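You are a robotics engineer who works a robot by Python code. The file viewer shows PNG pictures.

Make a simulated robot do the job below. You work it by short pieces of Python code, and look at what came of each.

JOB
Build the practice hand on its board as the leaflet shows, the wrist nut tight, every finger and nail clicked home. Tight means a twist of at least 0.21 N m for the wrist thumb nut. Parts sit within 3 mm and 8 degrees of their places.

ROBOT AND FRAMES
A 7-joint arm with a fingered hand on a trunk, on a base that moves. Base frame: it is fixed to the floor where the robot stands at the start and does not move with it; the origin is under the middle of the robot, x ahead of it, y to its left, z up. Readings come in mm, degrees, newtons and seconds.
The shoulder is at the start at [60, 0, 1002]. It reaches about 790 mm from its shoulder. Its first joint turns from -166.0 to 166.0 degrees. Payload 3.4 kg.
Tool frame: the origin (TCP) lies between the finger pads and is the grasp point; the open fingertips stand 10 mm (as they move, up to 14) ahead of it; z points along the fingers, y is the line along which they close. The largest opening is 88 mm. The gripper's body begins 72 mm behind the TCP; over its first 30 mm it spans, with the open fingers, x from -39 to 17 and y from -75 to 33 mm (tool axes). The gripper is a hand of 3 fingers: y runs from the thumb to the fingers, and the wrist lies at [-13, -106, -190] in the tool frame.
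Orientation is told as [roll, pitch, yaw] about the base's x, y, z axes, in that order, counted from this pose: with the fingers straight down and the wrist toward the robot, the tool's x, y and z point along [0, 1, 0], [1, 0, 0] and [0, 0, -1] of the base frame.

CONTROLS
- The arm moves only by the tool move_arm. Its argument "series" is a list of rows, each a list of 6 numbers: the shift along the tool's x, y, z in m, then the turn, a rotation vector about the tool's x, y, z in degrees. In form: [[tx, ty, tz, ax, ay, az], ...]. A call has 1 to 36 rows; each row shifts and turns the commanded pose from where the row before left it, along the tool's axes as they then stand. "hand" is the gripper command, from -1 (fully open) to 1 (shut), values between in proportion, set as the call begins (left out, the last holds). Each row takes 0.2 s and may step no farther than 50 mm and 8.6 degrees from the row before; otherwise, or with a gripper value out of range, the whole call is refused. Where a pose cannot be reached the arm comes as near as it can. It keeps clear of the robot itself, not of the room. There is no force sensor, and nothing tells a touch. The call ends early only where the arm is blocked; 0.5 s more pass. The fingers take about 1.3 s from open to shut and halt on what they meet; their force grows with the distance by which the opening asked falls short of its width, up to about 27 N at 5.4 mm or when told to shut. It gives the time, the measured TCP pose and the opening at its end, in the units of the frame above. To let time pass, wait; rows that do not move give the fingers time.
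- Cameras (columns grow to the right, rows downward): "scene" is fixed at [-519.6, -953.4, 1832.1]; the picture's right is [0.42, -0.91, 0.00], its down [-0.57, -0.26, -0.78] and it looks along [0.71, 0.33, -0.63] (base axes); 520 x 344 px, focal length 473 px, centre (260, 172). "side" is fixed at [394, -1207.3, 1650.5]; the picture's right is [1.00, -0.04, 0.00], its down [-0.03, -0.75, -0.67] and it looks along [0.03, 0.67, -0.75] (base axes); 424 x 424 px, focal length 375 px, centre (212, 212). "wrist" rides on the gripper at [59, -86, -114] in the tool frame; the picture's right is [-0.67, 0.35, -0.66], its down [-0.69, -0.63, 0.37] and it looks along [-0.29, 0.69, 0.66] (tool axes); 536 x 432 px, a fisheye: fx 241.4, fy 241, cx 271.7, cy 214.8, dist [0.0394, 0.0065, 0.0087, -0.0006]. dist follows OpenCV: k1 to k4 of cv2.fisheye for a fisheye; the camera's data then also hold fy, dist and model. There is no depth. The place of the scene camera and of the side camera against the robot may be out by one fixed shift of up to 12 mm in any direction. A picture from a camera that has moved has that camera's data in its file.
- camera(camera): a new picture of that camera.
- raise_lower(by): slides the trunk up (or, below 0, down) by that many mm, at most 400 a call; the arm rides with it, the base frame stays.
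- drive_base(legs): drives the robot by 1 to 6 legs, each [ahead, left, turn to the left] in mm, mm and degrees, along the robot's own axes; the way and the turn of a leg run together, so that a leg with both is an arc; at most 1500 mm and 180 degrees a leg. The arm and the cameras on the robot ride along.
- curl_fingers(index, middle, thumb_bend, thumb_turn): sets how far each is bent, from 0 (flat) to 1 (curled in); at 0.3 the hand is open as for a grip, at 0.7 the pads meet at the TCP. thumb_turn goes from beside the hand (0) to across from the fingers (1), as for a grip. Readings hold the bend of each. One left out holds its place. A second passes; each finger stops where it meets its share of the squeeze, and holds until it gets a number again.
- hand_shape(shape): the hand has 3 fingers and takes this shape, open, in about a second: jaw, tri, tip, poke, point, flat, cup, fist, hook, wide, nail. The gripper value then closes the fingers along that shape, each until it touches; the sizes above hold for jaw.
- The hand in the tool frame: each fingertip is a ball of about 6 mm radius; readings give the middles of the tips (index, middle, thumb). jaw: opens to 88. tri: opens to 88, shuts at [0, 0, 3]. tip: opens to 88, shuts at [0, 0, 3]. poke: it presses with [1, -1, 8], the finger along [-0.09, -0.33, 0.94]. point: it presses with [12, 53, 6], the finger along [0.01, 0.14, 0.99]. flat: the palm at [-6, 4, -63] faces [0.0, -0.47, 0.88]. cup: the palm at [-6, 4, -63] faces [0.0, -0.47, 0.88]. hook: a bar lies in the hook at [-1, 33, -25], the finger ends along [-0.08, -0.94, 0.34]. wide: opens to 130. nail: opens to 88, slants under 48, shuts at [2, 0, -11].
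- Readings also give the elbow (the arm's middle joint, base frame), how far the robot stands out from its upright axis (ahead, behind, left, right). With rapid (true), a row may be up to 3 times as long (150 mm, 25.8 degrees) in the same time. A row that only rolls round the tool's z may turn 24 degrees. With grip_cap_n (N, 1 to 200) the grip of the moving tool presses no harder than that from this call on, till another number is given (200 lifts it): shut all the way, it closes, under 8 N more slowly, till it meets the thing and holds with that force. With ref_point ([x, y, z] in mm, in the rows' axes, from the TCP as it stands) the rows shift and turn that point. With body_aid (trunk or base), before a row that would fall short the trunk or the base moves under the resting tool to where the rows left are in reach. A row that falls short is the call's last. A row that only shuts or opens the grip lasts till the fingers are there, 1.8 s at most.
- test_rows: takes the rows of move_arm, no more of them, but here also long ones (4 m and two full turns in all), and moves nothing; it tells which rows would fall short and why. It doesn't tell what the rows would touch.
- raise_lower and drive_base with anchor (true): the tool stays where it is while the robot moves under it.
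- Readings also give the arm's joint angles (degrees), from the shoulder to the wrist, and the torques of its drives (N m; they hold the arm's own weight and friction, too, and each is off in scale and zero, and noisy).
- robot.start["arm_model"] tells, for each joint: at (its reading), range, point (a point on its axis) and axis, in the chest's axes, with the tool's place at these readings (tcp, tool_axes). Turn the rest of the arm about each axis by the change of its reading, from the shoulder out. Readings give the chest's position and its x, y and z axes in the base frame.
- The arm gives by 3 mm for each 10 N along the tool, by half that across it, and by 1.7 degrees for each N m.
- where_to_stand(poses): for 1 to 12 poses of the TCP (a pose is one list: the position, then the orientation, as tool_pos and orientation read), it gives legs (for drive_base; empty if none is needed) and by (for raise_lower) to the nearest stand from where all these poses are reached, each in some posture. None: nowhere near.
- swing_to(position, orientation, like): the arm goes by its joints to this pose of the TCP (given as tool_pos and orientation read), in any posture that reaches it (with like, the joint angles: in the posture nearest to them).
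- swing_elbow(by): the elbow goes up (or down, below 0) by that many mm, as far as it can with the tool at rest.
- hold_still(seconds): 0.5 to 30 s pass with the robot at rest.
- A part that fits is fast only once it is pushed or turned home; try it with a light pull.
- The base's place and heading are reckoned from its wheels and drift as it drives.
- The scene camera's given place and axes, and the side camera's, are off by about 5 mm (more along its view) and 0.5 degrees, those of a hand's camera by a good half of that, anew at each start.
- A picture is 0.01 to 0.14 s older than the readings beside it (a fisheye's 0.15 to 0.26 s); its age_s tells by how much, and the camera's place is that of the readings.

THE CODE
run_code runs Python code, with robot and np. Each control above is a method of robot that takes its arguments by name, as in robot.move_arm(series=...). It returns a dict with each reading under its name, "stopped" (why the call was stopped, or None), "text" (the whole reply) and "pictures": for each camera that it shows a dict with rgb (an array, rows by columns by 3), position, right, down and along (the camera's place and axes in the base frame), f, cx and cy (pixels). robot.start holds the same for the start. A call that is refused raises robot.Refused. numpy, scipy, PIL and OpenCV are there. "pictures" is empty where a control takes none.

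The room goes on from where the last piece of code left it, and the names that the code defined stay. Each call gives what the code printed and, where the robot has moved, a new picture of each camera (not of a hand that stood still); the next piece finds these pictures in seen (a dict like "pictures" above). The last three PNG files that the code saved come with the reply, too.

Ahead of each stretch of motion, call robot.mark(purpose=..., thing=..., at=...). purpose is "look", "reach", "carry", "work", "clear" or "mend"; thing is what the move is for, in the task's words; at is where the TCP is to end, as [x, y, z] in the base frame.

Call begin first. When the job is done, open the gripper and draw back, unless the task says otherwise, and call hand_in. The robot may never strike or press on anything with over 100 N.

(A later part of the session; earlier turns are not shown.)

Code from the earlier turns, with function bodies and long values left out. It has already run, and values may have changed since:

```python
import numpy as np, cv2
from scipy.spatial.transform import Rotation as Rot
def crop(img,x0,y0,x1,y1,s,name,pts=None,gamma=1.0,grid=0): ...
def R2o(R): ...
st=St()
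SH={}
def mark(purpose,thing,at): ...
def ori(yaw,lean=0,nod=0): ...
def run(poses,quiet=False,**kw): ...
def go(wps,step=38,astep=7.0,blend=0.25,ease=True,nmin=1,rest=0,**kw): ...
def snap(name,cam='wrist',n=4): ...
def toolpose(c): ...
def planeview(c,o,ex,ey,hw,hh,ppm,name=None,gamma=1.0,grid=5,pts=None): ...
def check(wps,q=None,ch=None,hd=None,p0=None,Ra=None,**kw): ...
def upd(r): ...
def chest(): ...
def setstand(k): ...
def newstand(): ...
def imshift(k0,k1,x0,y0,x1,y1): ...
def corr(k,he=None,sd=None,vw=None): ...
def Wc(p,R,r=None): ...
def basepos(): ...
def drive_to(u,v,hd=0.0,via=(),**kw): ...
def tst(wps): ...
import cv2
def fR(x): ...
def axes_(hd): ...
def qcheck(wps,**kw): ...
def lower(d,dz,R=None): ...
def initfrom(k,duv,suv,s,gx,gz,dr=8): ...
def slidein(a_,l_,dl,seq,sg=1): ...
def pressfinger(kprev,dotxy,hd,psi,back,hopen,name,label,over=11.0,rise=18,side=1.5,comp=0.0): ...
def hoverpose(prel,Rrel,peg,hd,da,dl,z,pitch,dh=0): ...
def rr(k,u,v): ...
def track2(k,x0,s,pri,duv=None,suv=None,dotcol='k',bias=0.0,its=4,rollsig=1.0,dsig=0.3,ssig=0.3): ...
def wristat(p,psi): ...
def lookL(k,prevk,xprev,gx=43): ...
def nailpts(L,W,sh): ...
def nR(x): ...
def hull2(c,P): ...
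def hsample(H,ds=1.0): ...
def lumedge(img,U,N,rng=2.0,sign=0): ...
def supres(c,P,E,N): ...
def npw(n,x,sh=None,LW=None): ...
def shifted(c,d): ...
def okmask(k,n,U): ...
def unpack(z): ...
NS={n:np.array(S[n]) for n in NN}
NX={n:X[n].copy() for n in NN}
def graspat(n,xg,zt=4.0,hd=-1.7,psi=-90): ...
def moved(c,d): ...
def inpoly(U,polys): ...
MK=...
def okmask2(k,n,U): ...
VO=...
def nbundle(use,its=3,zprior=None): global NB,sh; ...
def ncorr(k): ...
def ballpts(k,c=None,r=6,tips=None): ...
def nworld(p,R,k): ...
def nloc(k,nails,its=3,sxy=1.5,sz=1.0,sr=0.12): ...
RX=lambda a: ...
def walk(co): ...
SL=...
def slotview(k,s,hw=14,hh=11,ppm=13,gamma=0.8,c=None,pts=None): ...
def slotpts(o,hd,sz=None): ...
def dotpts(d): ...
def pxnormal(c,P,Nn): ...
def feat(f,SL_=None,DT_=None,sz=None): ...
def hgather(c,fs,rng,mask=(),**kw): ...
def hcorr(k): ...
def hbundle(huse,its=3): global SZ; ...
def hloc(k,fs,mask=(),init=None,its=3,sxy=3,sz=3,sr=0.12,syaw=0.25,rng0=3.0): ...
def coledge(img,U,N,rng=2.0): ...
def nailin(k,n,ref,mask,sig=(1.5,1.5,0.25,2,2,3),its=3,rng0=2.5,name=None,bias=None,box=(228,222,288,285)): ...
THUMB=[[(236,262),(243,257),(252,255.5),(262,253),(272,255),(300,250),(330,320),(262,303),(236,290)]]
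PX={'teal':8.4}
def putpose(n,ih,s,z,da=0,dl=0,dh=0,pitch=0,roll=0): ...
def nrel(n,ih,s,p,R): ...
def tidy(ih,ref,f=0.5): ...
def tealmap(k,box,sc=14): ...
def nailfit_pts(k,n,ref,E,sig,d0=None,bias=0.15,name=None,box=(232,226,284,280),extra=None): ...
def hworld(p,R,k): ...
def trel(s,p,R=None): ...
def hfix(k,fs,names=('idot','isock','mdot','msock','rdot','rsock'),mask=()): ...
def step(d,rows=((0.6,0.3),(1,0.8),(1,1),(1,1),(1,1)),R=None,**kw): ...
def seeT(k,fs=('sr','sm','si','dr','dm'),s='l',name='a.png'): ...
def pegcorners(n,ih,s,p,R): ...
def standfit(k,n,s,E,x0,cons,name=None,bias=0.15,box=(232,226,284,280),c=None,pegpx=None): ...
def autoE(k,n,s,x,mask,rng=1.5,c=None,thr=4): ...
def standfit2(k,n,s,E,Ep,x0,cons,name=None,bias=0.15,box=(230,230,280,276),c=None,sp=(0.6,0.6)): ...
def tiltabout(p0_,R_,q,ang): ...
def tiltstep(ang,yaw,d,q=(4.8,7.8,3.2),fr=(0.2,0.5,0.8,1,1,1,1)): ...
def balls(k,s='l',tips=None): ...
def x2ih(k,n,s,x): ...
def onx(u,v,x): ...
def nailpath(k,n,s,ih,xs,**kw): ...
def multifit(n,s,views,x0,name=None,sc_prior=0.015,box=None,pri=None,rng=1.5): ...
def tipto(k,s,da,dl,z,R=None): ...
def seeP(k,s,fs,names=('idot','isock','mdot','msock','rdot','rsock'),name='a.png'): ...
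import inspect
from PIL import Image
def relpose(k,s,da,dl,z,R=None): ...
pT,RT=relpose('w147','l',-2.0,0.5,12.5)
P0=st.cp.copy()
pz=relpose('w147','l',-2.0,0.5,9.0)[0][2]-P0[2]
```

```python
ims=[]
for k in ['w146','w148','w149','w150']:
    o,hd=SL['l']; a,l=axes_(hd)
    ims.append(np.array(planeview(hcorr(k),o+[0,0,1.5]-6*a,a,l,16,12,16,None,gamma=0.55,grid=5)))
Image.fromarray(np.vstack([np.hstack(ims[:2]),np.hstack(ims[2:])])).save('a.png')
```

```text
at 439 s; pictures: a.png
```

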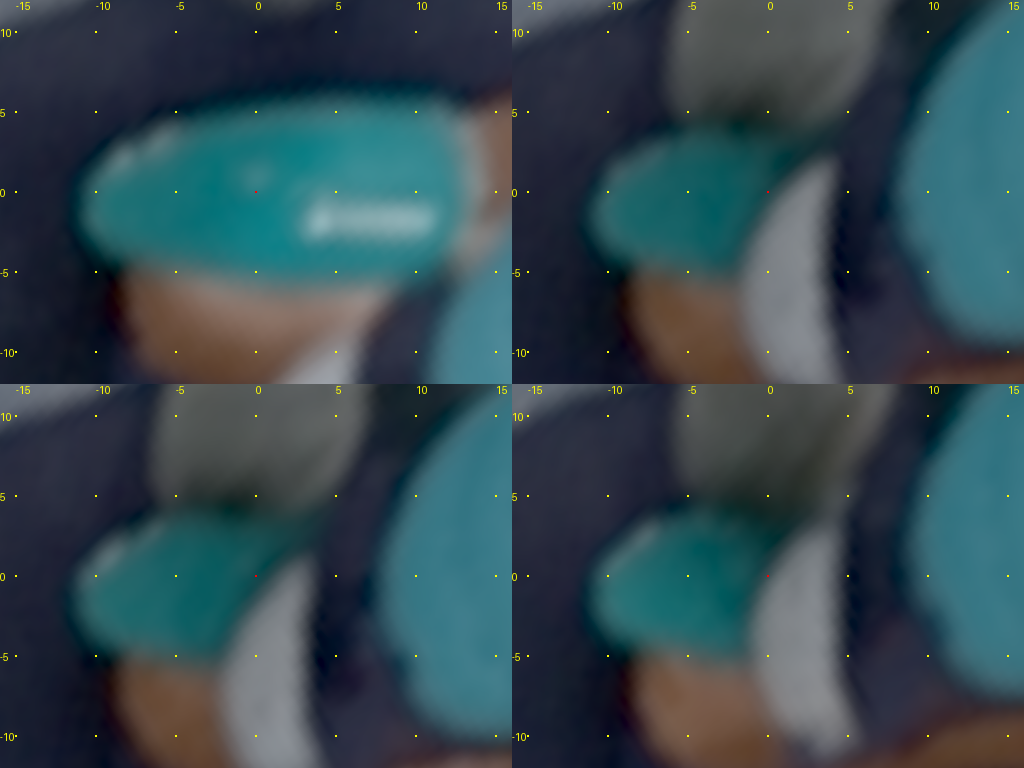

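```python
import dis
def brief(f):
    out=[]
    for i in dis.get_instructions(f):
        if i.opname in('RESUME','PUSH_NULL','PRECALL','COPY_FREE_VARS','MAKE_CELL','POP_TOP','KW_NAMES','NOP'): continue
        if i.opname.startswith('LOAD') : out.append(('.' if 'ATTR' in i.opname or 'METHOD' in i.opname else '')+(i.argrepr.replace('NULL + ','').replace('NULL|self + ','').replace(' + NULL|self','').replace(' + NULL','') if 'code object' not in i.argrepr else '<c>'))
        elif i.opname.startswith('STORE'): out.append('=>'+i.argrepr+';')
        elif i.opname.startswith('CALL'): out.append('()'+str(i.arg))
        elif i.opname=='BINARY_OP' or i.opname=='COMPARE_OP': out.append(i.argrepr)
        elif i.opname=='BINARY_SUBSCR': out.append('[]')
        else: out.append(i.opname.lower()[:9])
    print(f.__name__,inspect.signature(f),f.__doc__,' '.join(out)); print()
for f in [setstand,newstand,drive_to,upd,corr,basepos,tst,check,snap,Wc]:
    brief(f)
```

```text
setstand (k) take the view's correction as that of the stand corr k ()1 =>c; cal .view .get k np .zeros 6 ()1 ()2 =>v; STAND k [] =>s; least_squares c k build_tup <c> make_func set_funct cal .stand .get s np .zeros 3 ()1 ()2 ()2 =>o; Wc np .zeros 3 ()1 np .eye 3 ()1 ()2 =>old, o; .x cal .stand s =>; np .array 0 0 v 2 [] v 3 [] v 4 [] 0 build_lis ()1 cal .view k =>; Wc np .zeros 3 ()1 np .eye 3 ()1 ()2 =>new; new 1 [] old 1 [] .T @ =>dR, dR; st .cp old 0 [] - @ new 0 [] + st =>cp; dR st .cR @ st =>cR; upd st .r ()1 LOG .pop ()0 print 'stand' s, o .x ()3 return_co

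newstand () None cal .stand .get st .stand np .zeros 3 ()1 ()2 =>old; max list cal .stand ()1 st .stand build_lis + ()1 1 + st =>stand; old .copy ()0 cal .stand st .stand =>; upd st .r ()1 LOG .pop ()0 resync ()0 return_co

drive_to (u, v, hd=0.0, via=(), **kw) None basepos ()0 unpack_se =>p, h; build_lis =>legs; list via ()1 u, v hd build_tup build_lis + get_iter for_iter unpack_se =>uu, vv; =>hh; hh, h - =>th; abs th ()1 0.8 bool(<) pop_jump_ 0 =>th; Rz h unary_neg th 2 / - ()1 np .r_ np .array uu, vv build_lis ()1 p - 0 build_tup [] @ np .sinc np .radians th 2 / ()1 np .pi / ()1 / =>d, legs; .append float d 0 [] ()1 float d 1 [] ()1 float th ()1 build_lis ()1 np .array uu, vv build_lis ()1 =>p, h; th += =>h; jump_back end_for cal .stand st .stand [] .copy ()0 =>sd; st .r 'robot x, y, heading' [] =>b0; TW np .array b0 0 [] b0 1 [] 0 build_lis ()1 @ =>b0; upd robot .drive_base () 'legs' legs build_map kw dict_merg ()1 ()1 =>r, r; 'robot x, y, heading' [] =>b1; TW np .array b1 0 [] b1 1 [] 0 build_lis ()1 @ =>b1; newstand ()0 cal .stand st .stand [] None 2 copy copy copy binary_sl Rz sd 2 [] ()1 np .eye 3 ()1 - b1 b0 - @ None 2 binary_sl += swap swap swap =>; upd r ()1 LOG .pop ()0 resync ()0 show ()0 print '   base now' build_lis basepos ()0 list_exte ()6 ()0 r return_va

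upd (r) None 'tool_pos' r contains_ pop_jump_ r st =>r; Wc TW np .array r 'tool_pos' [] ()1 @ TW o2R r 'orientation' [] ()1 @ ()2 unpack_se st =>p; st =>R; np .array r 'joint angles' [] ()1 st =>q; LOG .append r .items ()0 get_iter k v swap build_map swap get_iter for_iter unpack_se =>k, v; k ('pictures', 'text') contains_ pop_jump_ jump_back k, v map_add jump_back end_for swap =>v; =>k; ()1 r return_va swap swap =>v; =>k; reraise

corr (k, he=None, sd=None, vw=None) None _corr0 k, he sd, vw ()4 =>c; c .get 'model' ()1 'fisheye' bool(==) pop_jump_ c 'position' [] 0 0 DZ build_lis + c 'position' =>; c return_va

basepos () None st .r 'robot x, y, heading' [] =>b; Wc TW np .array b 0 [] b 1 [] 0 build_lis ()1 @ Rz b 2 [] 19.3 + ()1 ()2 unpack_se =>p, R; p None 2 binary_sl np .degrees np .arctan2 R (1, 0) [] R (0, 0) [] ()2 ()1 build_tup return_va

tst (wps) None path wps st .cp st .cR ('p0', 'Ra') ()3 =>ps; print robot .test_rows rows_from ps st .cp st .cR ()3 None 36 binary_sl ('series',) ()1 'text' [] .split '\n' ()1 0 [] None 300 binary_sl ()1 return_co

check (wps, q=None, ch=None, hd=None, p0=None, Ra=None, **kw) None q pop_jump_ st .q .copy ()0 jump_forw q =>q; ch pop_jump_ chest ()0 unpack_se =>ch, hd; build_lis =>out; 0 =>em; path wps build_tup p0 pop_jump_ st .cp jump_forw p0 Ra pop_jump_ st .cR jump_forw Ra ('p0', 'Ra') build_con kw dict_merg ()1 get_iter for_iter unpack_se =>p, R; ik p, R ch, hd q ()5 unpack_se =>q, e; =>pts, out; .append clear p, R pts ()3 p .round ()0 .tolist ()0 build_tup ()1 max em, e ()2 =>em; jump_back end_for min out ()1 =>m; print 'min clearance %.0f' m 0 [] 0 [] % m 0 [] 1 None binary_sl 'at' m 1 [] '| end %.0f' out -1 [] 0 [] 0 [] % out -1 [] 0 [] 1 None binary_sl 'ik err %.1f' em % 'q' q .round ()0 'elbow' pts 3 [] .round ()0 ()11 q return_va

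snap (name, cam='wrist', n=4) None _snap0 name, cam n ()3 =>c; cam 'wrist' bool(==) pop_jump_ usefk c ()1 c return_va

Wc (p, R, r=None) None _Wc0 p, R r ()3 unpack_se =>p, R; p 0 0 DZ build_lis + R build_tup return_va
at 439 s; pictures: none, as the robot has not moved
```

```python
ch,hd0=chest(); print(ch,hd0,basepos(),st.q)
import copy
for dv in (0,-25,-40,-55,-70):
    c2=np.array(ch)+[0,dv,0]
    wp=[((712,255,858),ori(62)),((712,70,885),ori(28)),((660,-250,890),ori(-35)),((605,-620,872),ori(-82)),((589,-748.7,840),ori(-91.3)),((589,-748.7,801),ori(-91.3))]
    s,q=qcheck([(np.array(p,float),R) for p,R in wp],ch=c2,hd=hd0,p0=st.cp+[0,dv,30]); print(dv,s)
    wp=[((589,-748.7,850),ori(-91.3)),((605,-620,872),ori(-82)),((660,-250,890),ori(-35)),((712,70,885),ori(28)),((690,240,858),ori(74)),((686,258,820),ori(78.2))]
    s,q=qcheck([(np.array(p,float),R) for p,R in wp],q=q,ch=c2,hd=hd0,p0=np.array([589,-748.7,801.]),Ra=ori(-91.3)); print('   ',s)
print([ (j['range']) for j in robot.start['arm_model']['joints']] if 'joints' in robot.start['arm_model'] else robot.start['arm_model'])
```

```text
[ 214.37 -153.9  1079.55] 0.9239519322006102 (array([ 214.38, -155.7 ]), np.float64(0.7046182124954227)) [-27.9  66.3  19.7  58.7   4.8  24.2 -38.2]
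0 min clearance 65 ('cam', 'fanleaf') at [713.0, 270.0, 858.0] | end 101 ('cam', 'leaf') ik err 6.7 q [ 53.  95. -58.  14.  37.  46.  39.] elbow [ 412. -374. 1039.]
    min clearance 29 ('wrist', 'leaf') at [658.0, -265.0, 889.0] | end 37 ('cam', 'lamp') ik err 229.5 q [-36.  96. -27.   2.  56.  62. -52.] elbow [ 488.  -10. 1022.]
-25 min clearance 73 ('cam', 'lamp') at [712.0, 197.0, 866.0] | end 101 ('cam', 'leaf') ik err 0.0 q [ 41.  87. -53.  38.  38.  37.  32.] elbow [ 457. -367. 1075.]
    min clearance 37 ('cam', 'lamp') at [686.0, 258.0, 820.0] | end 37 ('cam', 'lamp') ik err 0.0 q [-23.  67.  29.  63.   1.  27. -50.] elbow [ 499.  -62. 1153.]
-40 min clearance 72 ('cam', 'lamp') at [713.0, 242.0, 858.0] | end 101 ('cam', 'leaf') ik err 0.0 q [ 37.  83. -51.  48.  37.  33.  30.] elbow [ 472. -367. 1092.]
    min clearance 37 ('cam', 'lamp') at [686.0, 258.0, 820.0] | end 37 ('cam', 'lamp') ik err 0.0 q [-26.  69.  27.  58.   2.  28. -49.] elbow [ 495.  -64. 1144.]
-55 min clearance 69 ('cam', 'lamp') at [713.0, 233.0, 858.0] | end 101 ('cam', 'leaf') ik err 0.0 q [ 33.  79. -49.  56.  36.  30.  29.] elbow [ 481. -369. 1106.]
    min clearance 37 ('cam', 'lamp') at [686.0, 258.0, 820.0] | end 37 ('cam', 'lamp') ik err 0.0 q [-29.  72.  25.  52.   3.  31. -48.] elbow [ 490.  -67. 1133.]
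-70 min clearance 67 ('cam', 'lamp') at [713.0, 228.0, 858.0] | end 101 ('cam', 'leaf') ik err 0.0 q [ 31.  76. -47.  62.  34.  27.  29.] elbow [ 487. -373. 1119.]
    min clearance 37 ('cam', 'lamp') at [686.0, 258.0, 820.0] | end 37 ('cam', 'lamp') ik err 0.0 q [-32.  75.  24.  45.   3.  33. -46.] elbow [ 485.  -69. 1119.]
{'at': [73.34, 5.33, -13.98, 93.68, 38.73, 81.42, -93.34], 'range': [[-164.0, 164.0], [-84.0, 118.0], [-147.0, 147.0], [2.0, 147.0], [-164.0, 164.0], [-115.0, 115.0], [-172.0, 172.0]], 'point': [[60.7, 0.0, -153.2], [60.8, 0.0, 0.3], [63.0, -6.9, 78.1], [69.6, -57.2, 256.5], [74.9, -160.6, 275.0], [84.2, -369.1, 242.5], [126.2, -369.1, 186.5]], 'axis': [[-0.0008, 0.0, -1.0], [0.958, 0.2867, -0.0008], [0.0275, -0.089, 0.9957], [0.9986, 0.0478, -0.0233], [0.0437, -0.9871, -0.1539], [0.798, -0.0582, 0.5999], [0.6009, 0.0001, -0.7993]], 'slides': [False, False, False, False, False, False, False], 'tcp': [189.8, -356.4, 52.6], 'tool_axes': [[-0.0001, 1.0, 0.0], [1.0, 0.0001, -0.0011], [-0.0011, 0.0, -1.0]]}
at 439 s; pictures: none, as the robot has not moved
```

```python
pg,Rg=graspat('pink',13.0,zt=5.2,hd=-2.0); print(pg,R2o(Rg))
hov=pg+[0,0,30]+np.array([1,-2,1.0])
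wp=[(st.cp+[0,-1,14],None),(np.array([714,255,858.]),ori(60)),(np.array([712,70,885.]),ori(28)),(np.array([660,-250,890.]),ori(-35)),(np.array([607,-565,872.]),ori(-82)),(hov+[0,0,12],Rg),(hov,Rg)]
wp[0]=(wp[0][0],st.cR.copy())
print(qcheck(wp)[0]); tst(wp)
```

```text
[ 591.37 -636.59  803.25] [  0.   0. -92.]
min clearance 69 ('cam', 'lamp') at [714.0, 274.0, 837.0] | end 115 ('cam', 'leaf') ik err 0.0 q [ 18.  71. -55.  76.  46.  28.  22.] elbow [ 508. -255. 1147.]
every row is in reach
at 439 s; pictures: scene, wrist, side
```

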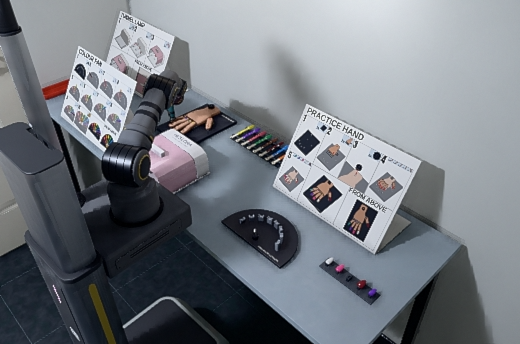

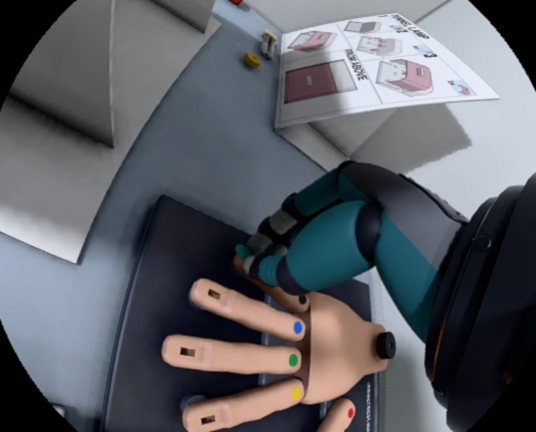

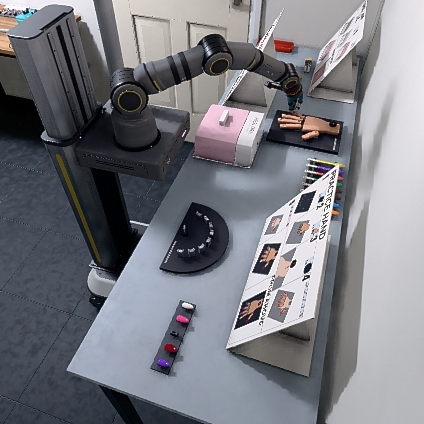

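```python
mark('clear','teal nail',wp[0][0])
go(wp[:1],step=8,quiet=True,hand=0.5,grip_cap_n=10)
mark('reach','pink nail',pg)
go(wp[1:],step=44,astep=7.5,quiet=True)
snap('w151'); print(st.r['fingertips'],st.r['width'],st.p-st.cp,st.r['time_s'])
MK['w151']=[]; VO['w151']=np.array([0.4,0.7,0,0,0,0.25])
c=ncorr('w151'); pts=np.vstack([hsample(hull2(c,npw(n,NX[n])),2)[0] for n in ['white','pink','red','purple']]+[ballpts('w151')])
crop(SH['w151']['rgb']*1.0,150,150,330,400,4,'a.png',pts=pts,gamma=0.7,grid=20)
```

```text
[[4.7, 16.1, 3.1], [-9.5, 16.8, 2.9], [0.2, -17.1, 2.2]] 22.4 [ 0.11 -1.55 -2.1 ] 446.9
at 447 s; pictures: scene, wrist, side, a.png
```

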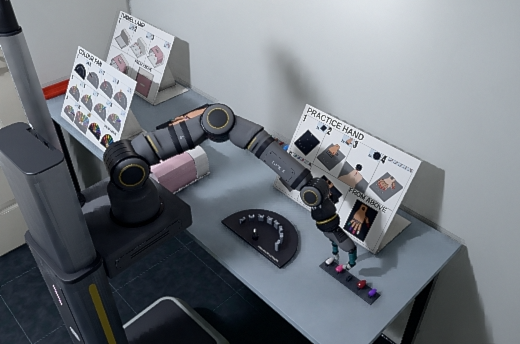

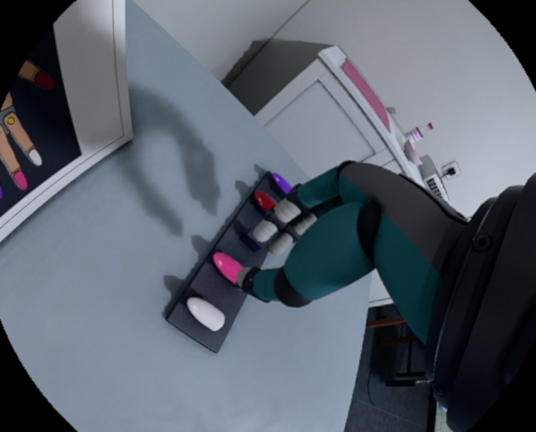

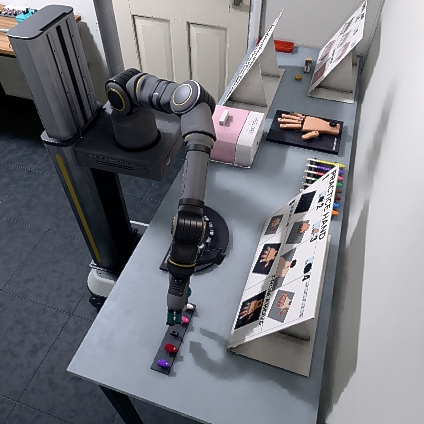

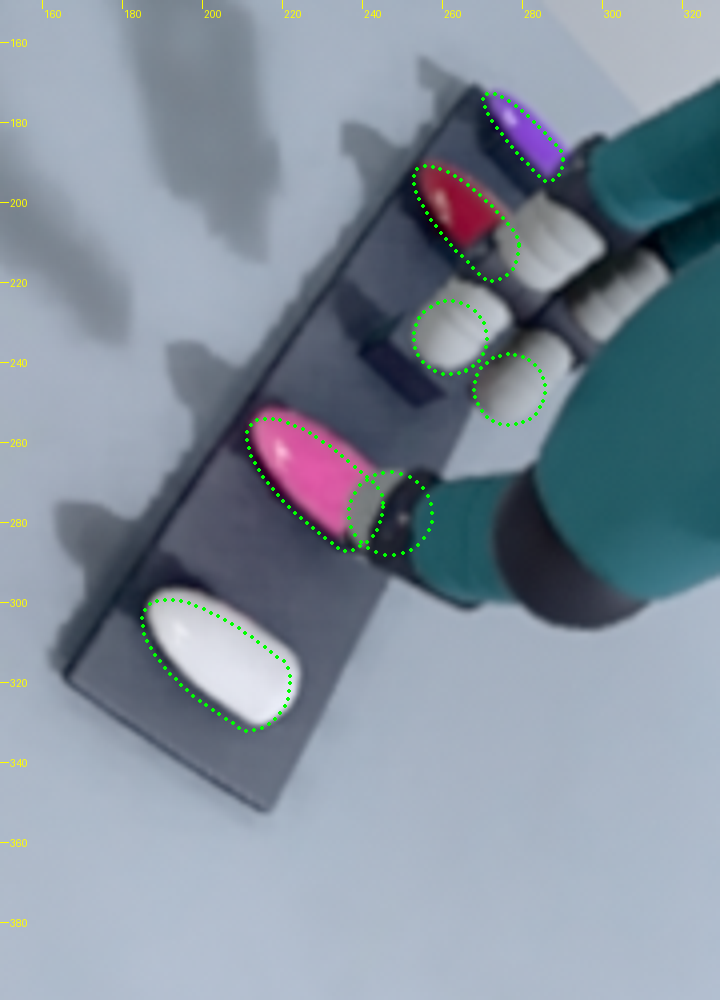

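```python
MK['w151']=[[(233,268),(243,265),(300,255),(300,310),(240,295),(232,288)],[(258,214),(274,200),(283,192),(290,184),(330,180),(330,260),(250,250)]]
VO['w151']=np.array([0.4,2.5,0,0,0,0.25])
p,R=nloc('w151',['white','pink','red','purple'],sxy=3)
c=ncorr('w151'); pts=np.vstack([hsample(hull2(c,npw(n,NX[n])),2)[0] for n in ['white','pink','red','purple']])
crop(SH['w151']['rgb']*1.0,170,160,300,345,5,'a.png',pts=pts,gamma=0.7,grid=20)
print('located-cmd',p-st.cp)
ims=[]
for k in ['w%d'%i for i in range(111,131)]:
    if k in SH:
        r=SH[k]['r']; print(k,r['time_s'],r['width'],r['fingertips'],np.round(SH[k]['cp'],1),R2o(SH[k]['cR']))
        im=cv2.resize((255*(SH[k]['rgb'][226:276,232:282]/255.)**0.5).astype(np.uint8),None,fx=5,fy=5,interpolation=cv2.INTER_CUBIC); cv2.putText(im,k,(5,20),0,0.6,(255,255,0),2); ims.append(im)
while len(ims)%5: ims.append(ims[0]*0)
Image.fromarray(np.vstack([np.hstack(ims[i:i+5]) for i in range(0,len(ims),5)])).save('b.png')
```

```text
nloc w151 [ 0.63  2.28 -0.94  0.16  0.02  0.27] rms 0.61 tool [ 593.12 -638.28  831.92] [  0.07   0.62 -91.66]
located-cmd [ 0.75  0.31 -2.33]
w111 358.4 5.9 [[5.1, 7.5, 3.2], [-9.6, 7.1, 4.2], [0.5, -10.4, 3.1]] [ 588.  -676.   803.8] [  0.05  -0.12 -91.8 ]
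w112 360.7 15.4 [[5.0, 12.5, 3.0], [-8.9, 12.4, 3.2], [-0.3, -13.8, 2.1]] [ 588.  -676.   806.5] [  0.05  -0.12 -91.8 ]
w113 362.1 5.7 [[4.8, 7.9, 2.8], [-8.9, 9.7, 2.9], [-0.3, -9.1, 2.4]] [ 588.  -676.   806.5] [  0.05  -0.12 -91.8 ]
w114 363.0 5.7 [[4.9, 8.8, 2.2], [-8.9, 9.7, 2.9], [0.2, -7.5, 1.9]] [ 588.  -676.   809.5] [  0.05  -0.12 -91.8 ]
w115 366.0 4.4 [[4.3, 6.5, 2.9], [-9.3, 7.4, 0.8], [-0.2, -9.3, 2.5]] [ 588.  -676.   809.5] [  0.05  -0.12 -91.8 ]
w116 370.0 6.0 [[4.5, 7.4, 2.3], [-9.3, 7.4, 0.8], [-0.2, -7.5, 2.4]] [ 588.  -676.   809.5] [  0.05  -0.12 -91.8 ]
w117 372.8 13.7 [[4.8, 12.8, 2.9], [-9.4, 12.6, 2.9], [0.2, -15.0, 3.8]] [ 588.  -676.   804.7] [  0.05  -1.92 -91.81]
w118 373.8 5.1 [[4.4, 8.9, 3.8], [-9.4, 10.2, 3.2], [0.1, -10.0, 3.5]] [ 588.  -676.   804.7] [  0.05  -1.92 -91.81]
w119 375.4 5.1 [[4.4, 8.9, 3.8], [-9.1, 9.7, 3.3], [-0.5, -10.9, 3.1]] [ 588.  -676.   831.7] [  0.05  -1.92 -91.81]
w120 382.2 5.1 [[5.2, 8.0, 2.9], [-8.1, 8.8, 3.1], [-0.1, -8.7, 2.3]] [711.9 282.9 833.5] [ 0.32 -1.56 65.95]
w121 383.4 5.1 [[5.2, 8.0, 2.9], [-8.1, 8.8, 3.1], [-0.1, -8.7, 2.3]] [712.  282.3 827.6] [ 0.32 -1.56 65.95]
w122 384.5 5.1 [[5.2, 8.0, 2.9], [-8.1, 8.8, 3.1], [-0.1, -8.7, 2.3]] [712.9 283.7 825.9] [ 0.32 -1.56 65.95]
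w123 385.6 5.1 [[5.2, 8.0, 2.9], [-8.1, 8.8, 3.1], [-0.1, -8.7, 2.3]] [712.8 284.  824.3] [ 0.32 -1.56 65.95]
w124 387.1 5.2 [[5.2, 8.0, 2.9], [-8.1, 8.8, 3.1], [-0.1, -8.7, 2.3]] [713.4 283.8 822.7] [ 0.32 -1.56 65.95]
w125 388.4 7.1 [[4.8, 7.8, 4.6], [-8.1, 8.8, 3.1], [0.0, -12.1, 2.3]] [713.4 283.8 822.7] [ 0.32 -1.56 65.95]
w126 389.3 7.0 [[4.8, 7.8, 4.6], [-8.1, 8.8, 3.1], [0.0, -12.1, 2.3]] [713.4 283.8 822.7] [ 0.32 -1.56 65.95]
w127 389.3 7.0 [[4.8, 7.8, 4.6], [-8.1, 8.8, 3.1], [0.0, -12.1, 2.3]] [713.4 283.8 822.7] [ 0.32 -1.56 65.95]
w128 390.7 5.3 [[4.8, 7.8, 4.6], [-8.1, 8.8, 3.1], [0.2, -11.3, 1.5]] [713.4 283.8 822.7] [ 0.32 -1.56 65.95]
w129 392.7 5.5 [[4.8, 7.8, 4.6], [-8.1, 8.8, 3.1], [-0.5, -11.8, 2.7]] [716.3 284.4 823.1] [ 0.32 -1.56 62.95]
w130 394.8 10.1 [[4.8, 7.8, 4.6], [-8.1, 8.8, 3.1], [-1.4, -15.8, 1.8]] [715.3 283.6 823.5] [ 0.32 -1.56 62.95]
at 447 s; pictures: a.png, b.png
```

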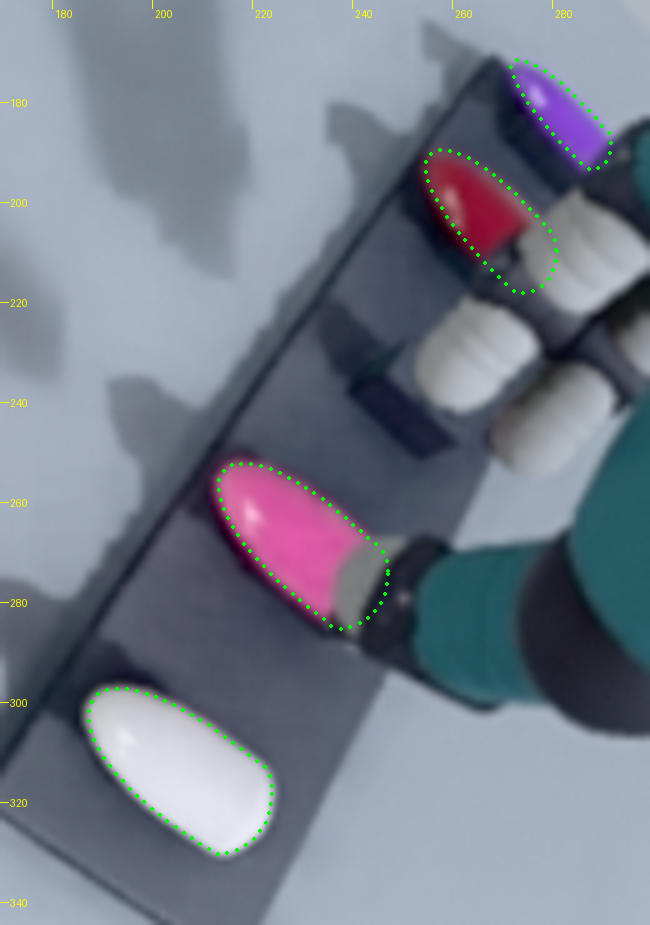

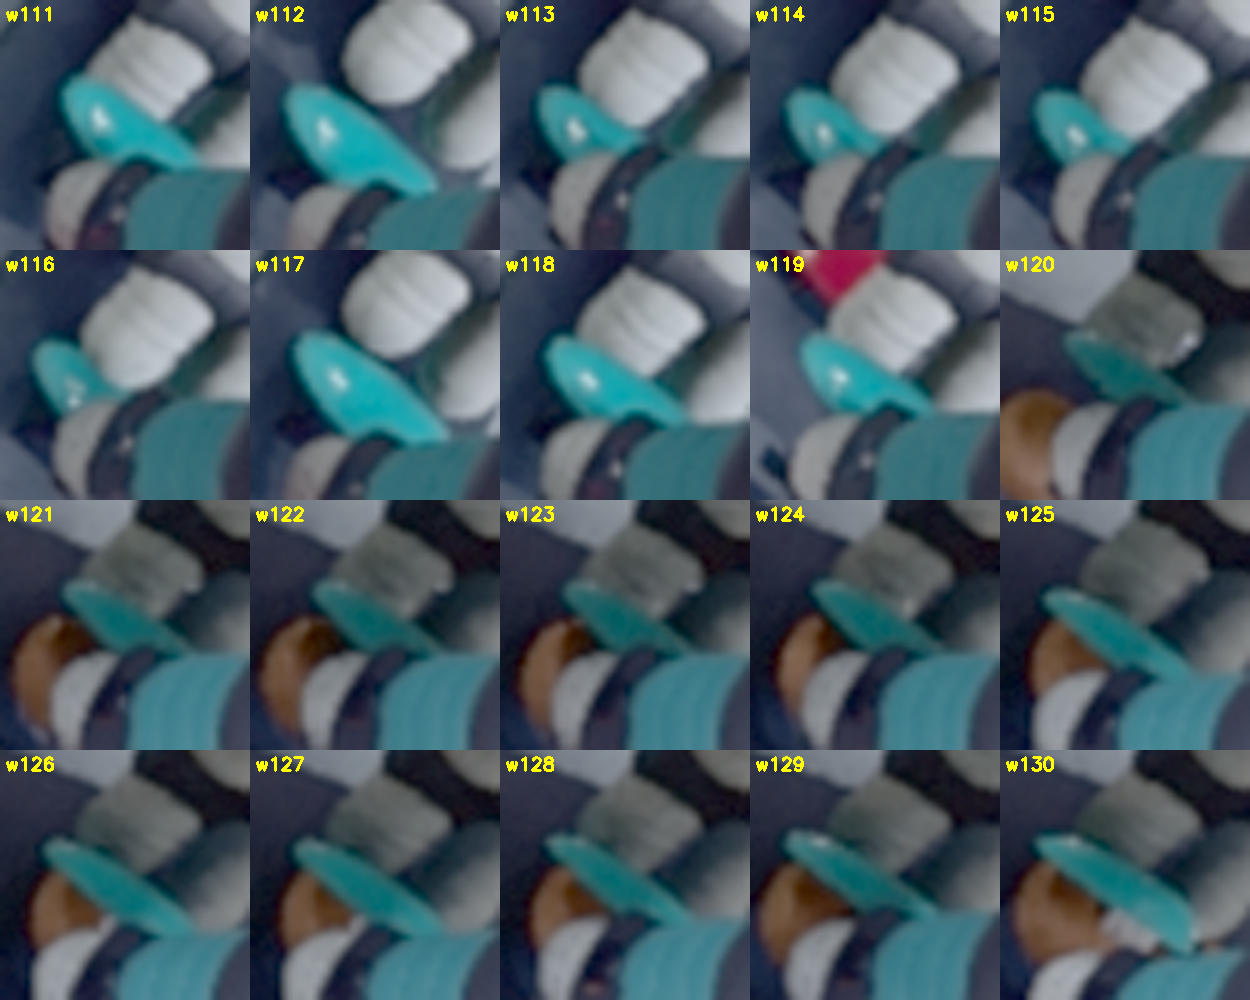

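```python
def onpost(k,n):
    p,R=toolpose(ncorr(k)); return R.T@(NX[n][:3]-p),R.T@nR(NX[n])
ref=onpost('w117','teal'); print(ref[0],Rot.from_matrix(ref[1]).as_euler('xyz',degrees=True))
ims=[]
for k in ['w117','w118','w119','w120','w124']:
    m=[[(236,266),(243,261),(252,259.5),(262,258),(272,260),(300,250),(330,320),(262,303),(236,290)]] if k=='w117' else THUMB
    ih=nailin(k,'teal',ref,m,sig=(1.5,1.5,0.05,30,2,4),its=5,name='a.png',box=(234,230,278,272))
    ims.append(np.array(Image.open('a.png'))[::1,::1]); print(np.round(ih[0],2),np.round(Rot.from_matrix(ih[1]).as_euler('xyz',degrees=True),1))
ims.append(ims[0]*0)
Image.fromarray(np.vstack([np.hstack(ims[:3]),np.hstack(ims[3:])])).resize((1386,882)).save('a.png')
for k in ['w111','w112','w113','w114','w115','w117','w118']: print(k,np.round(onpost(k,'teal')[0],2))
```

```text
[-11.64  -0.27   4.51] [-178.44   -0.16    0.19]
nailin w117 [-0.05 -0.03 -0.   -0.69  0.16 -1.05] n 52 rms 0.47
[-11.69  -0.5    4.47] [-179.1   -0.3    1.2]
nailin w118 [-0.5   0.42 -0.    3.52  0.55  2.76] n 38 rms 0.63
[-12.14   0.66   4.42] [-174.9   -0.5   -2.6]
nailin w119 [-0.56  0.86 -0.    2.36  0.18  0.83] n 38 rms 0.53
[-12.2    0.71   4.48] [-176.1   -0.3   -0.6]
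nailin w120 [6.57 0.17 0.   7.76 0.92 3.33] n 21 rms 1.06
[-5.06  0.45  4.37] [-170.6   -0.7   -3.2]
nailin w124 [-1.45  3.91 -0.   26.54  1.29  5.35] n 33 rms 0.65
[-13.08   4.31   4.41] [-151.9   -0.    -5.3]
w111 [-12.09  -0.38   3.39]
w112 [-11.23  -0.56   6.09]
w113 [-12.04   0.38   7.12]
w114 [-11.94   0.15   7.91]
w115 [-12.     0.01   9.13]
w117 [-11.64  -0.27   4.51]
w118 [-11.85  -0.28   4.46]
at 447 s; pictures: a.png
```

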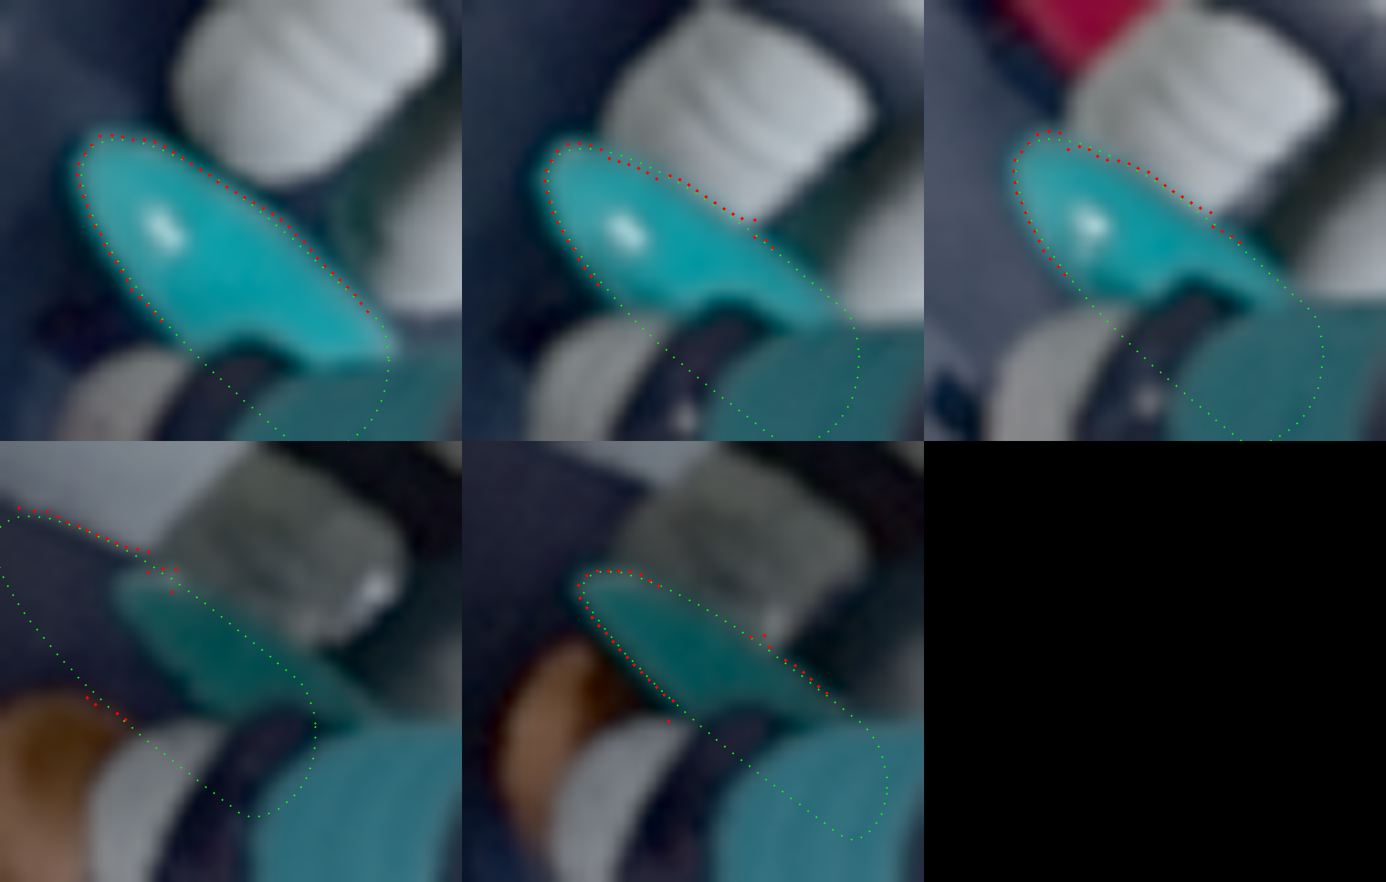

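```python
for n in NS: PX[n]=7.75
pg,Rg=graspat('pink',13.0,zt=5.7,hd=-2.0); pg=pg+Rg@np.array([0,0.3,0])
pT,RT=nworld(pg,Rg,'w151'); P0=st.cp.copy(); print(pT-P0,R2o(RT))
fr=[(0.35,0.08),(0.8,0.28),(1,0.55),(1,0.8),(1,0.95),(1,1),(1,1)]
run([(P0+(pT-P0)*[f,f,g],RT) for f,g in fr],quiet=True,hand=1-2*18.8/88,grip_cap_n=10)
def seeN(k,n,nails,prev,mask=None,name='a.png'):
    snap(k); print(st.r['fingertips'],st.r['width'],'read-cmd',np.round(st.p-st.cp,2),'t',st.r['time_s'])
    MK[k]=MK['w111'] if mask is None else mask; VO[k]=VO[prev].copy(); p,R=nloc(k,nails,sxy=3,sz=1.5)
    ih=onpost(k,n); print('nail in tool',np.round(ih[0],2),np.round(Rot.from_matrix(ih[1]).as_euler('xyz',degrees=True),2))
    c=ncorr(k); pts=np.vstack([hsample(hull2(c,npw(m,NX[m])),2)[0] for m in nails]+[ballpts(k)])
    crop(SH[k]['rgb']*1.0,180,170,320,350,5,name,pts=pts,gamma=0.7,grid=20)
seeN('w152','pink',['white','pink','red','purple'],'w151')
```

```text
[ -1.76   1.39 -28.17] [ -0.07  -0.62 -92.34]
[[5.3, 14.8, 2.8], [-9.0, 14.7, 2.6], [-0.2, -16.9, 2.7]] 18.8 read-cmd [-1.2  -0.01  0.27] t 448.4
nloc w152 [ 0.75  2.74  2.   -0.01  0.04  0.06] rms 0.87 tool [ 591.23 -634.47  807.61] [  0.06  -0.21 -92.33]
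nail in tool [-12.79   2.15   9.55] [-179.79   -0.06   -0.31]
at 448 s; pictures: scene, wrist, side, a.png
```

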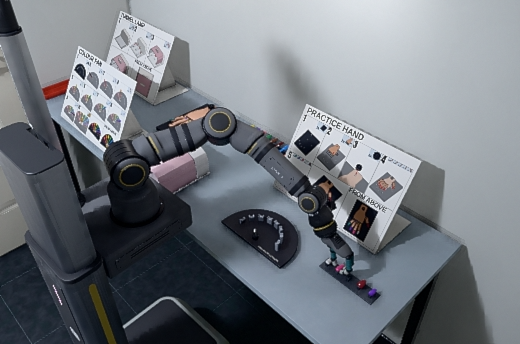

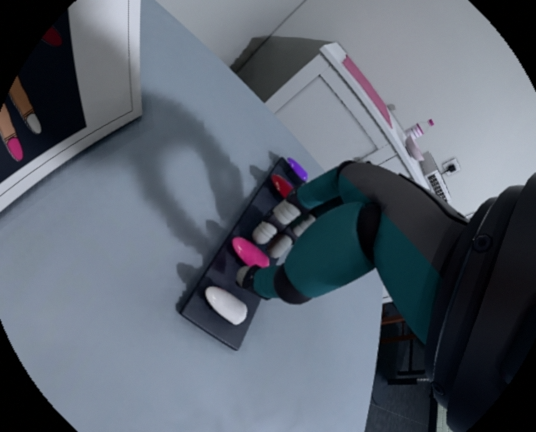

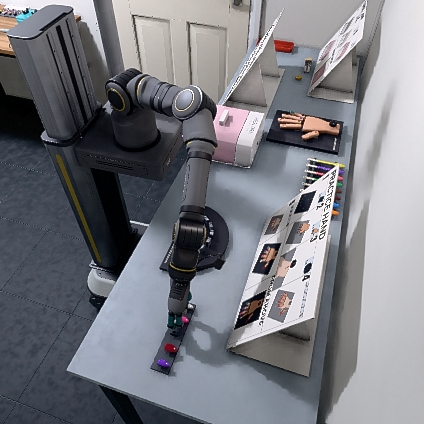

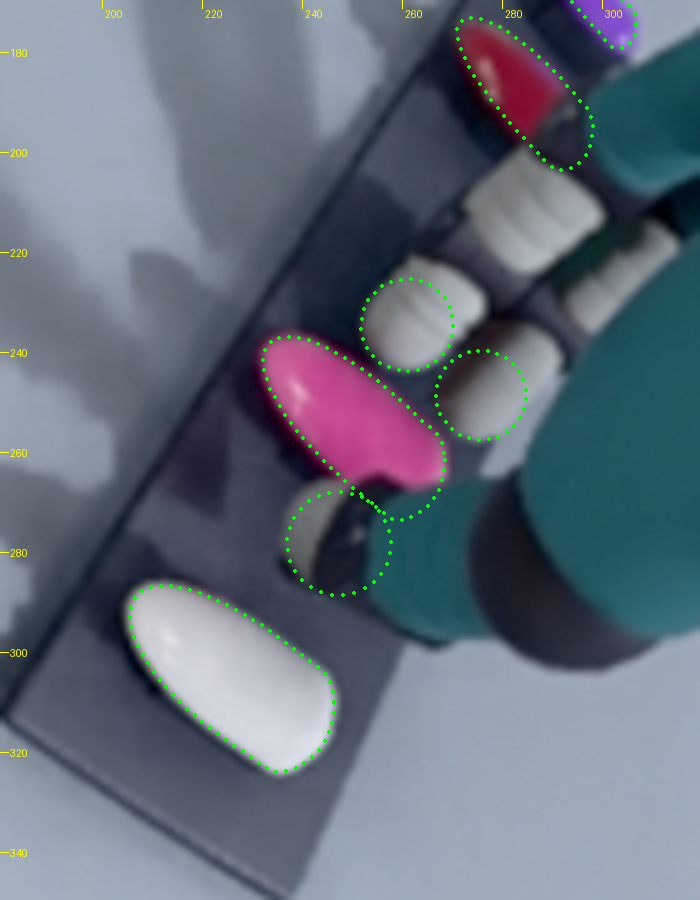

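```python
M=[[(236,266),(246,263),(254,261),(262,264),(272,263),(300,255),(300,305),(262,300),(236,288)],[(280,202),(292,185),(297,183),(304,181),(330,170),(330,260),(272,258),(266,246),(272,222),(270,210)]]
seeN('w153','pink',['white','pink','red','purple'],'w152',mask=M)
print(imshift('w152','w153',195,275,255,335))
for nl in (['white'],['white','pink'],['white','pink','purple'],['white','pink','red','purple']):
    VO['w153']=np.array([0.6,2.3,-0.5,0,0,0.2]); nloc('w153',nl,sxy=3,sz=3)
for k,nl in (('w117',['white','pink','teal','purple']),('w117',['white','pink']),('w151',['white','pink']),('w151',['white','pink','purple'])):
    v=VO[k].copy(); nloc(k,nl,sxy=3,sz=3); VO[k]=v
print(toolpose(corr('w153'))[0],toolpose(corr('w151'))[0],toolpose(corr('w117'))[0],SH['w153']['p'],SH['w151']['p'],SH['w117']['p'])
```

```text
[[5.3, 14.8, 2.8], [-9.0, 14.7, 2.6], [-0.2, -16.9, 2.7]] 18.8 read-cmd [-1.2  -0.01  0.27] t 448.4
nloc w153 [0.81 2.76 2.06 0.   0.01 0.08] rms 0.84 tool [ 591.29 -634.45  807.67] [  0.09  -0.19 -92.31]
nail in tool [-12.85   2.17   9.61] [-179.8    -0.09   -0.28]
(array([0., 0.]), 1.0)
nloc w153 [ 0.75  2.79  2.17 -0.04 -0.03  0.03] rms 0.53 tool [ 591.23 -634.42  807.77] [  0.13  -0.23 -92.36]
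nloc w153 [ 0.92  2.78  2.13  0.04 -0.03  0.25] rms 0.52 tool [ 591.4  -634.44  807.74] [  0.13  -0.16 -92.14]
nloc w153 [ 0.8   2.78  2.11 -0.03 -0.01  0.05] rms 0.74 tool [ 591.28 -634.43  807.72] [  0.11  -0.23 -92.34]
nloc w153 [0.81 2.76 2.07 0.   0.01 0.08] rms 0.84 tool [ 591.29 -634.45  807.68] [  0.09  -0.19 -92.31]
nloc w117 [ 0.4   1.51  0.06  0.14 -0.    0.32] rms 0.53 tool [ 589.03 -674.    802.54] [  0.13  -1.55 -91.18]
nloc w117 [ 0.47  1.52  0.19  0.05 -0.02  0.37] rms 0.42 tool [ 589.1  -673.99  802.67] [  0.15  -1.64 -91.13]
nloc w151 [ 0.6   2.39 -0.82 -0.    0.01  0.22] rms 0.39 tool [ 593.09 -638.17  832.03] [  0.09   0.46 -91.71]
nloc w151 [ 0.63  2.31 -0.9   0.12  0.02  0.26] rms 0.58 tool [ 593.11 -638.26  831.96] [  0.08   0.59 -91.67]
[ 590.48 -637.21  805.61] [ 592.48 -640.57  832.86] [ 588.63 -675.52  802.48] [ 589.4  -637.22  806.35] [ 592.48 -640.15  832.15] [ 589.19 -675.87  803.75]
at 448 s; pictures: a.png
```

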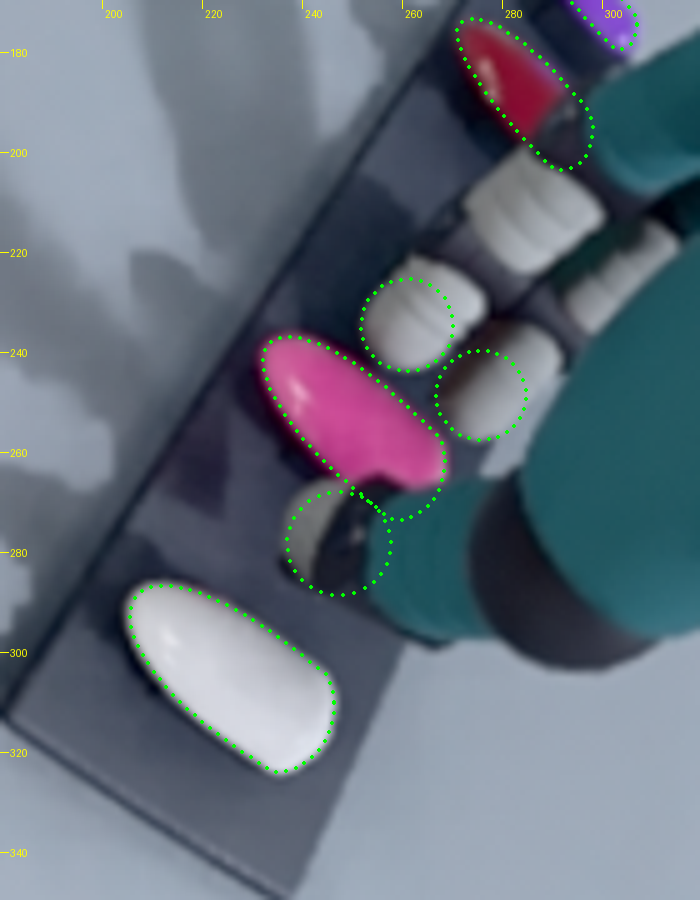

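```python
VO['w153']=np.array([0.85,2.78,2.12,0.0,-0.02,0.15])
pg,Rg=graspat('pink',13.0,zt=5.7,hd=-2.0); pg=pg+Rg@np.array([0,0.5,0])
pT,RT=nworld(pg,Rg,'w153'); print(pT-st.cp)
step(pT-st.cp,rows=((0.6,0.5),(1,0.9),(1,1),(1,1)))
seeN('w154','pink',['white','pink','purple'],'w153',mask=M)
```

```text
[ 0.02 -2.66 -3.98]
[[5.3, 14.8, 2.8], [-9.0, 14.7, 2.6], [-0.2, -16.9, 2.7]] 18.8 read-cmd [-1.23  0.31 -1.25] t 449.3
nloc w154 [ 0.51  1.87  0.27 -0.1  -0.04  0.28] rms 0.86 tool [ 591.64 -637.31  801.23] [  0.22  -0.25 -92.17]
nail in tool [-13.31  -0.68   3.12] [-179.74   -0.22   -0.15]
at 449 s; pictures: scene, wrist, side, a.png
```

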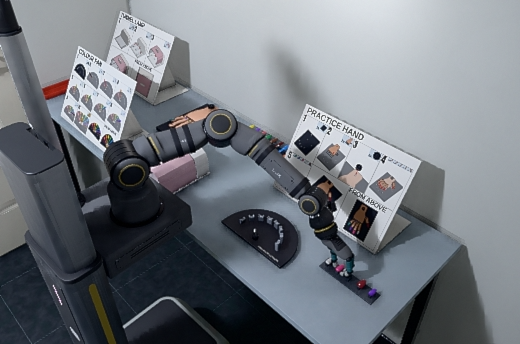

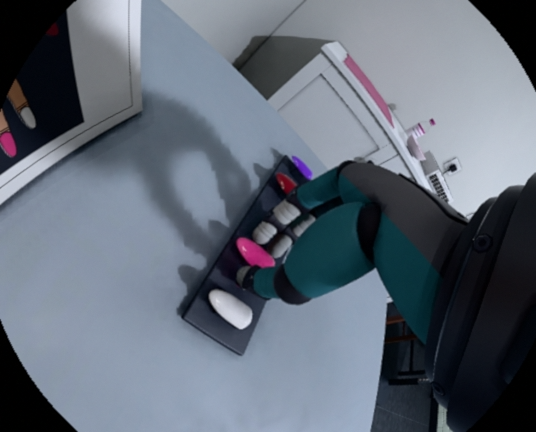

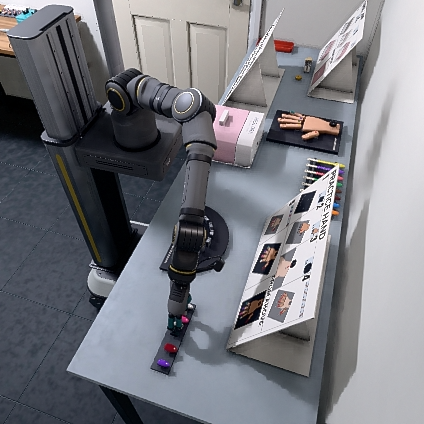

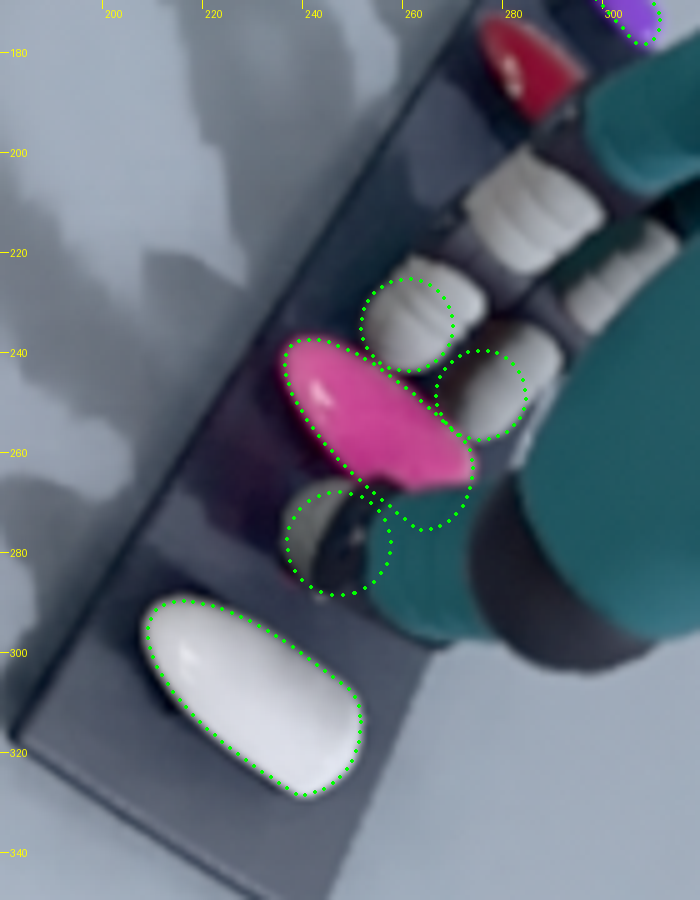

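```python
step([-0.2,0.1,2.3],rows=((0.6,0.5),(1,0.9),(1,1),(1,1),(1,1)))
seeN('w155','pink',['white','pink','purple'],'w154',mask=M)
```

```text
[[5.3, 14.8, 2.8], [-9.0, 14.7, 2.6], [-0.2, -16.9, 2.7]] 18.8 read-cmd [ 0.73  0.63 -1.35] t 450.4
nloc w155 [ 0.59  2.56 -0.6  -0.05 -0.03  0.25] rms 0.8 tool [ 590.69 -636.56  802.83] [  0.2   -0.27 -92.18]
nail in tool [-12.34   0.03   4.74] [-179.73   -0.2    -0.15]
at 450 s; pictures: scene, wrist, side, a.png
```

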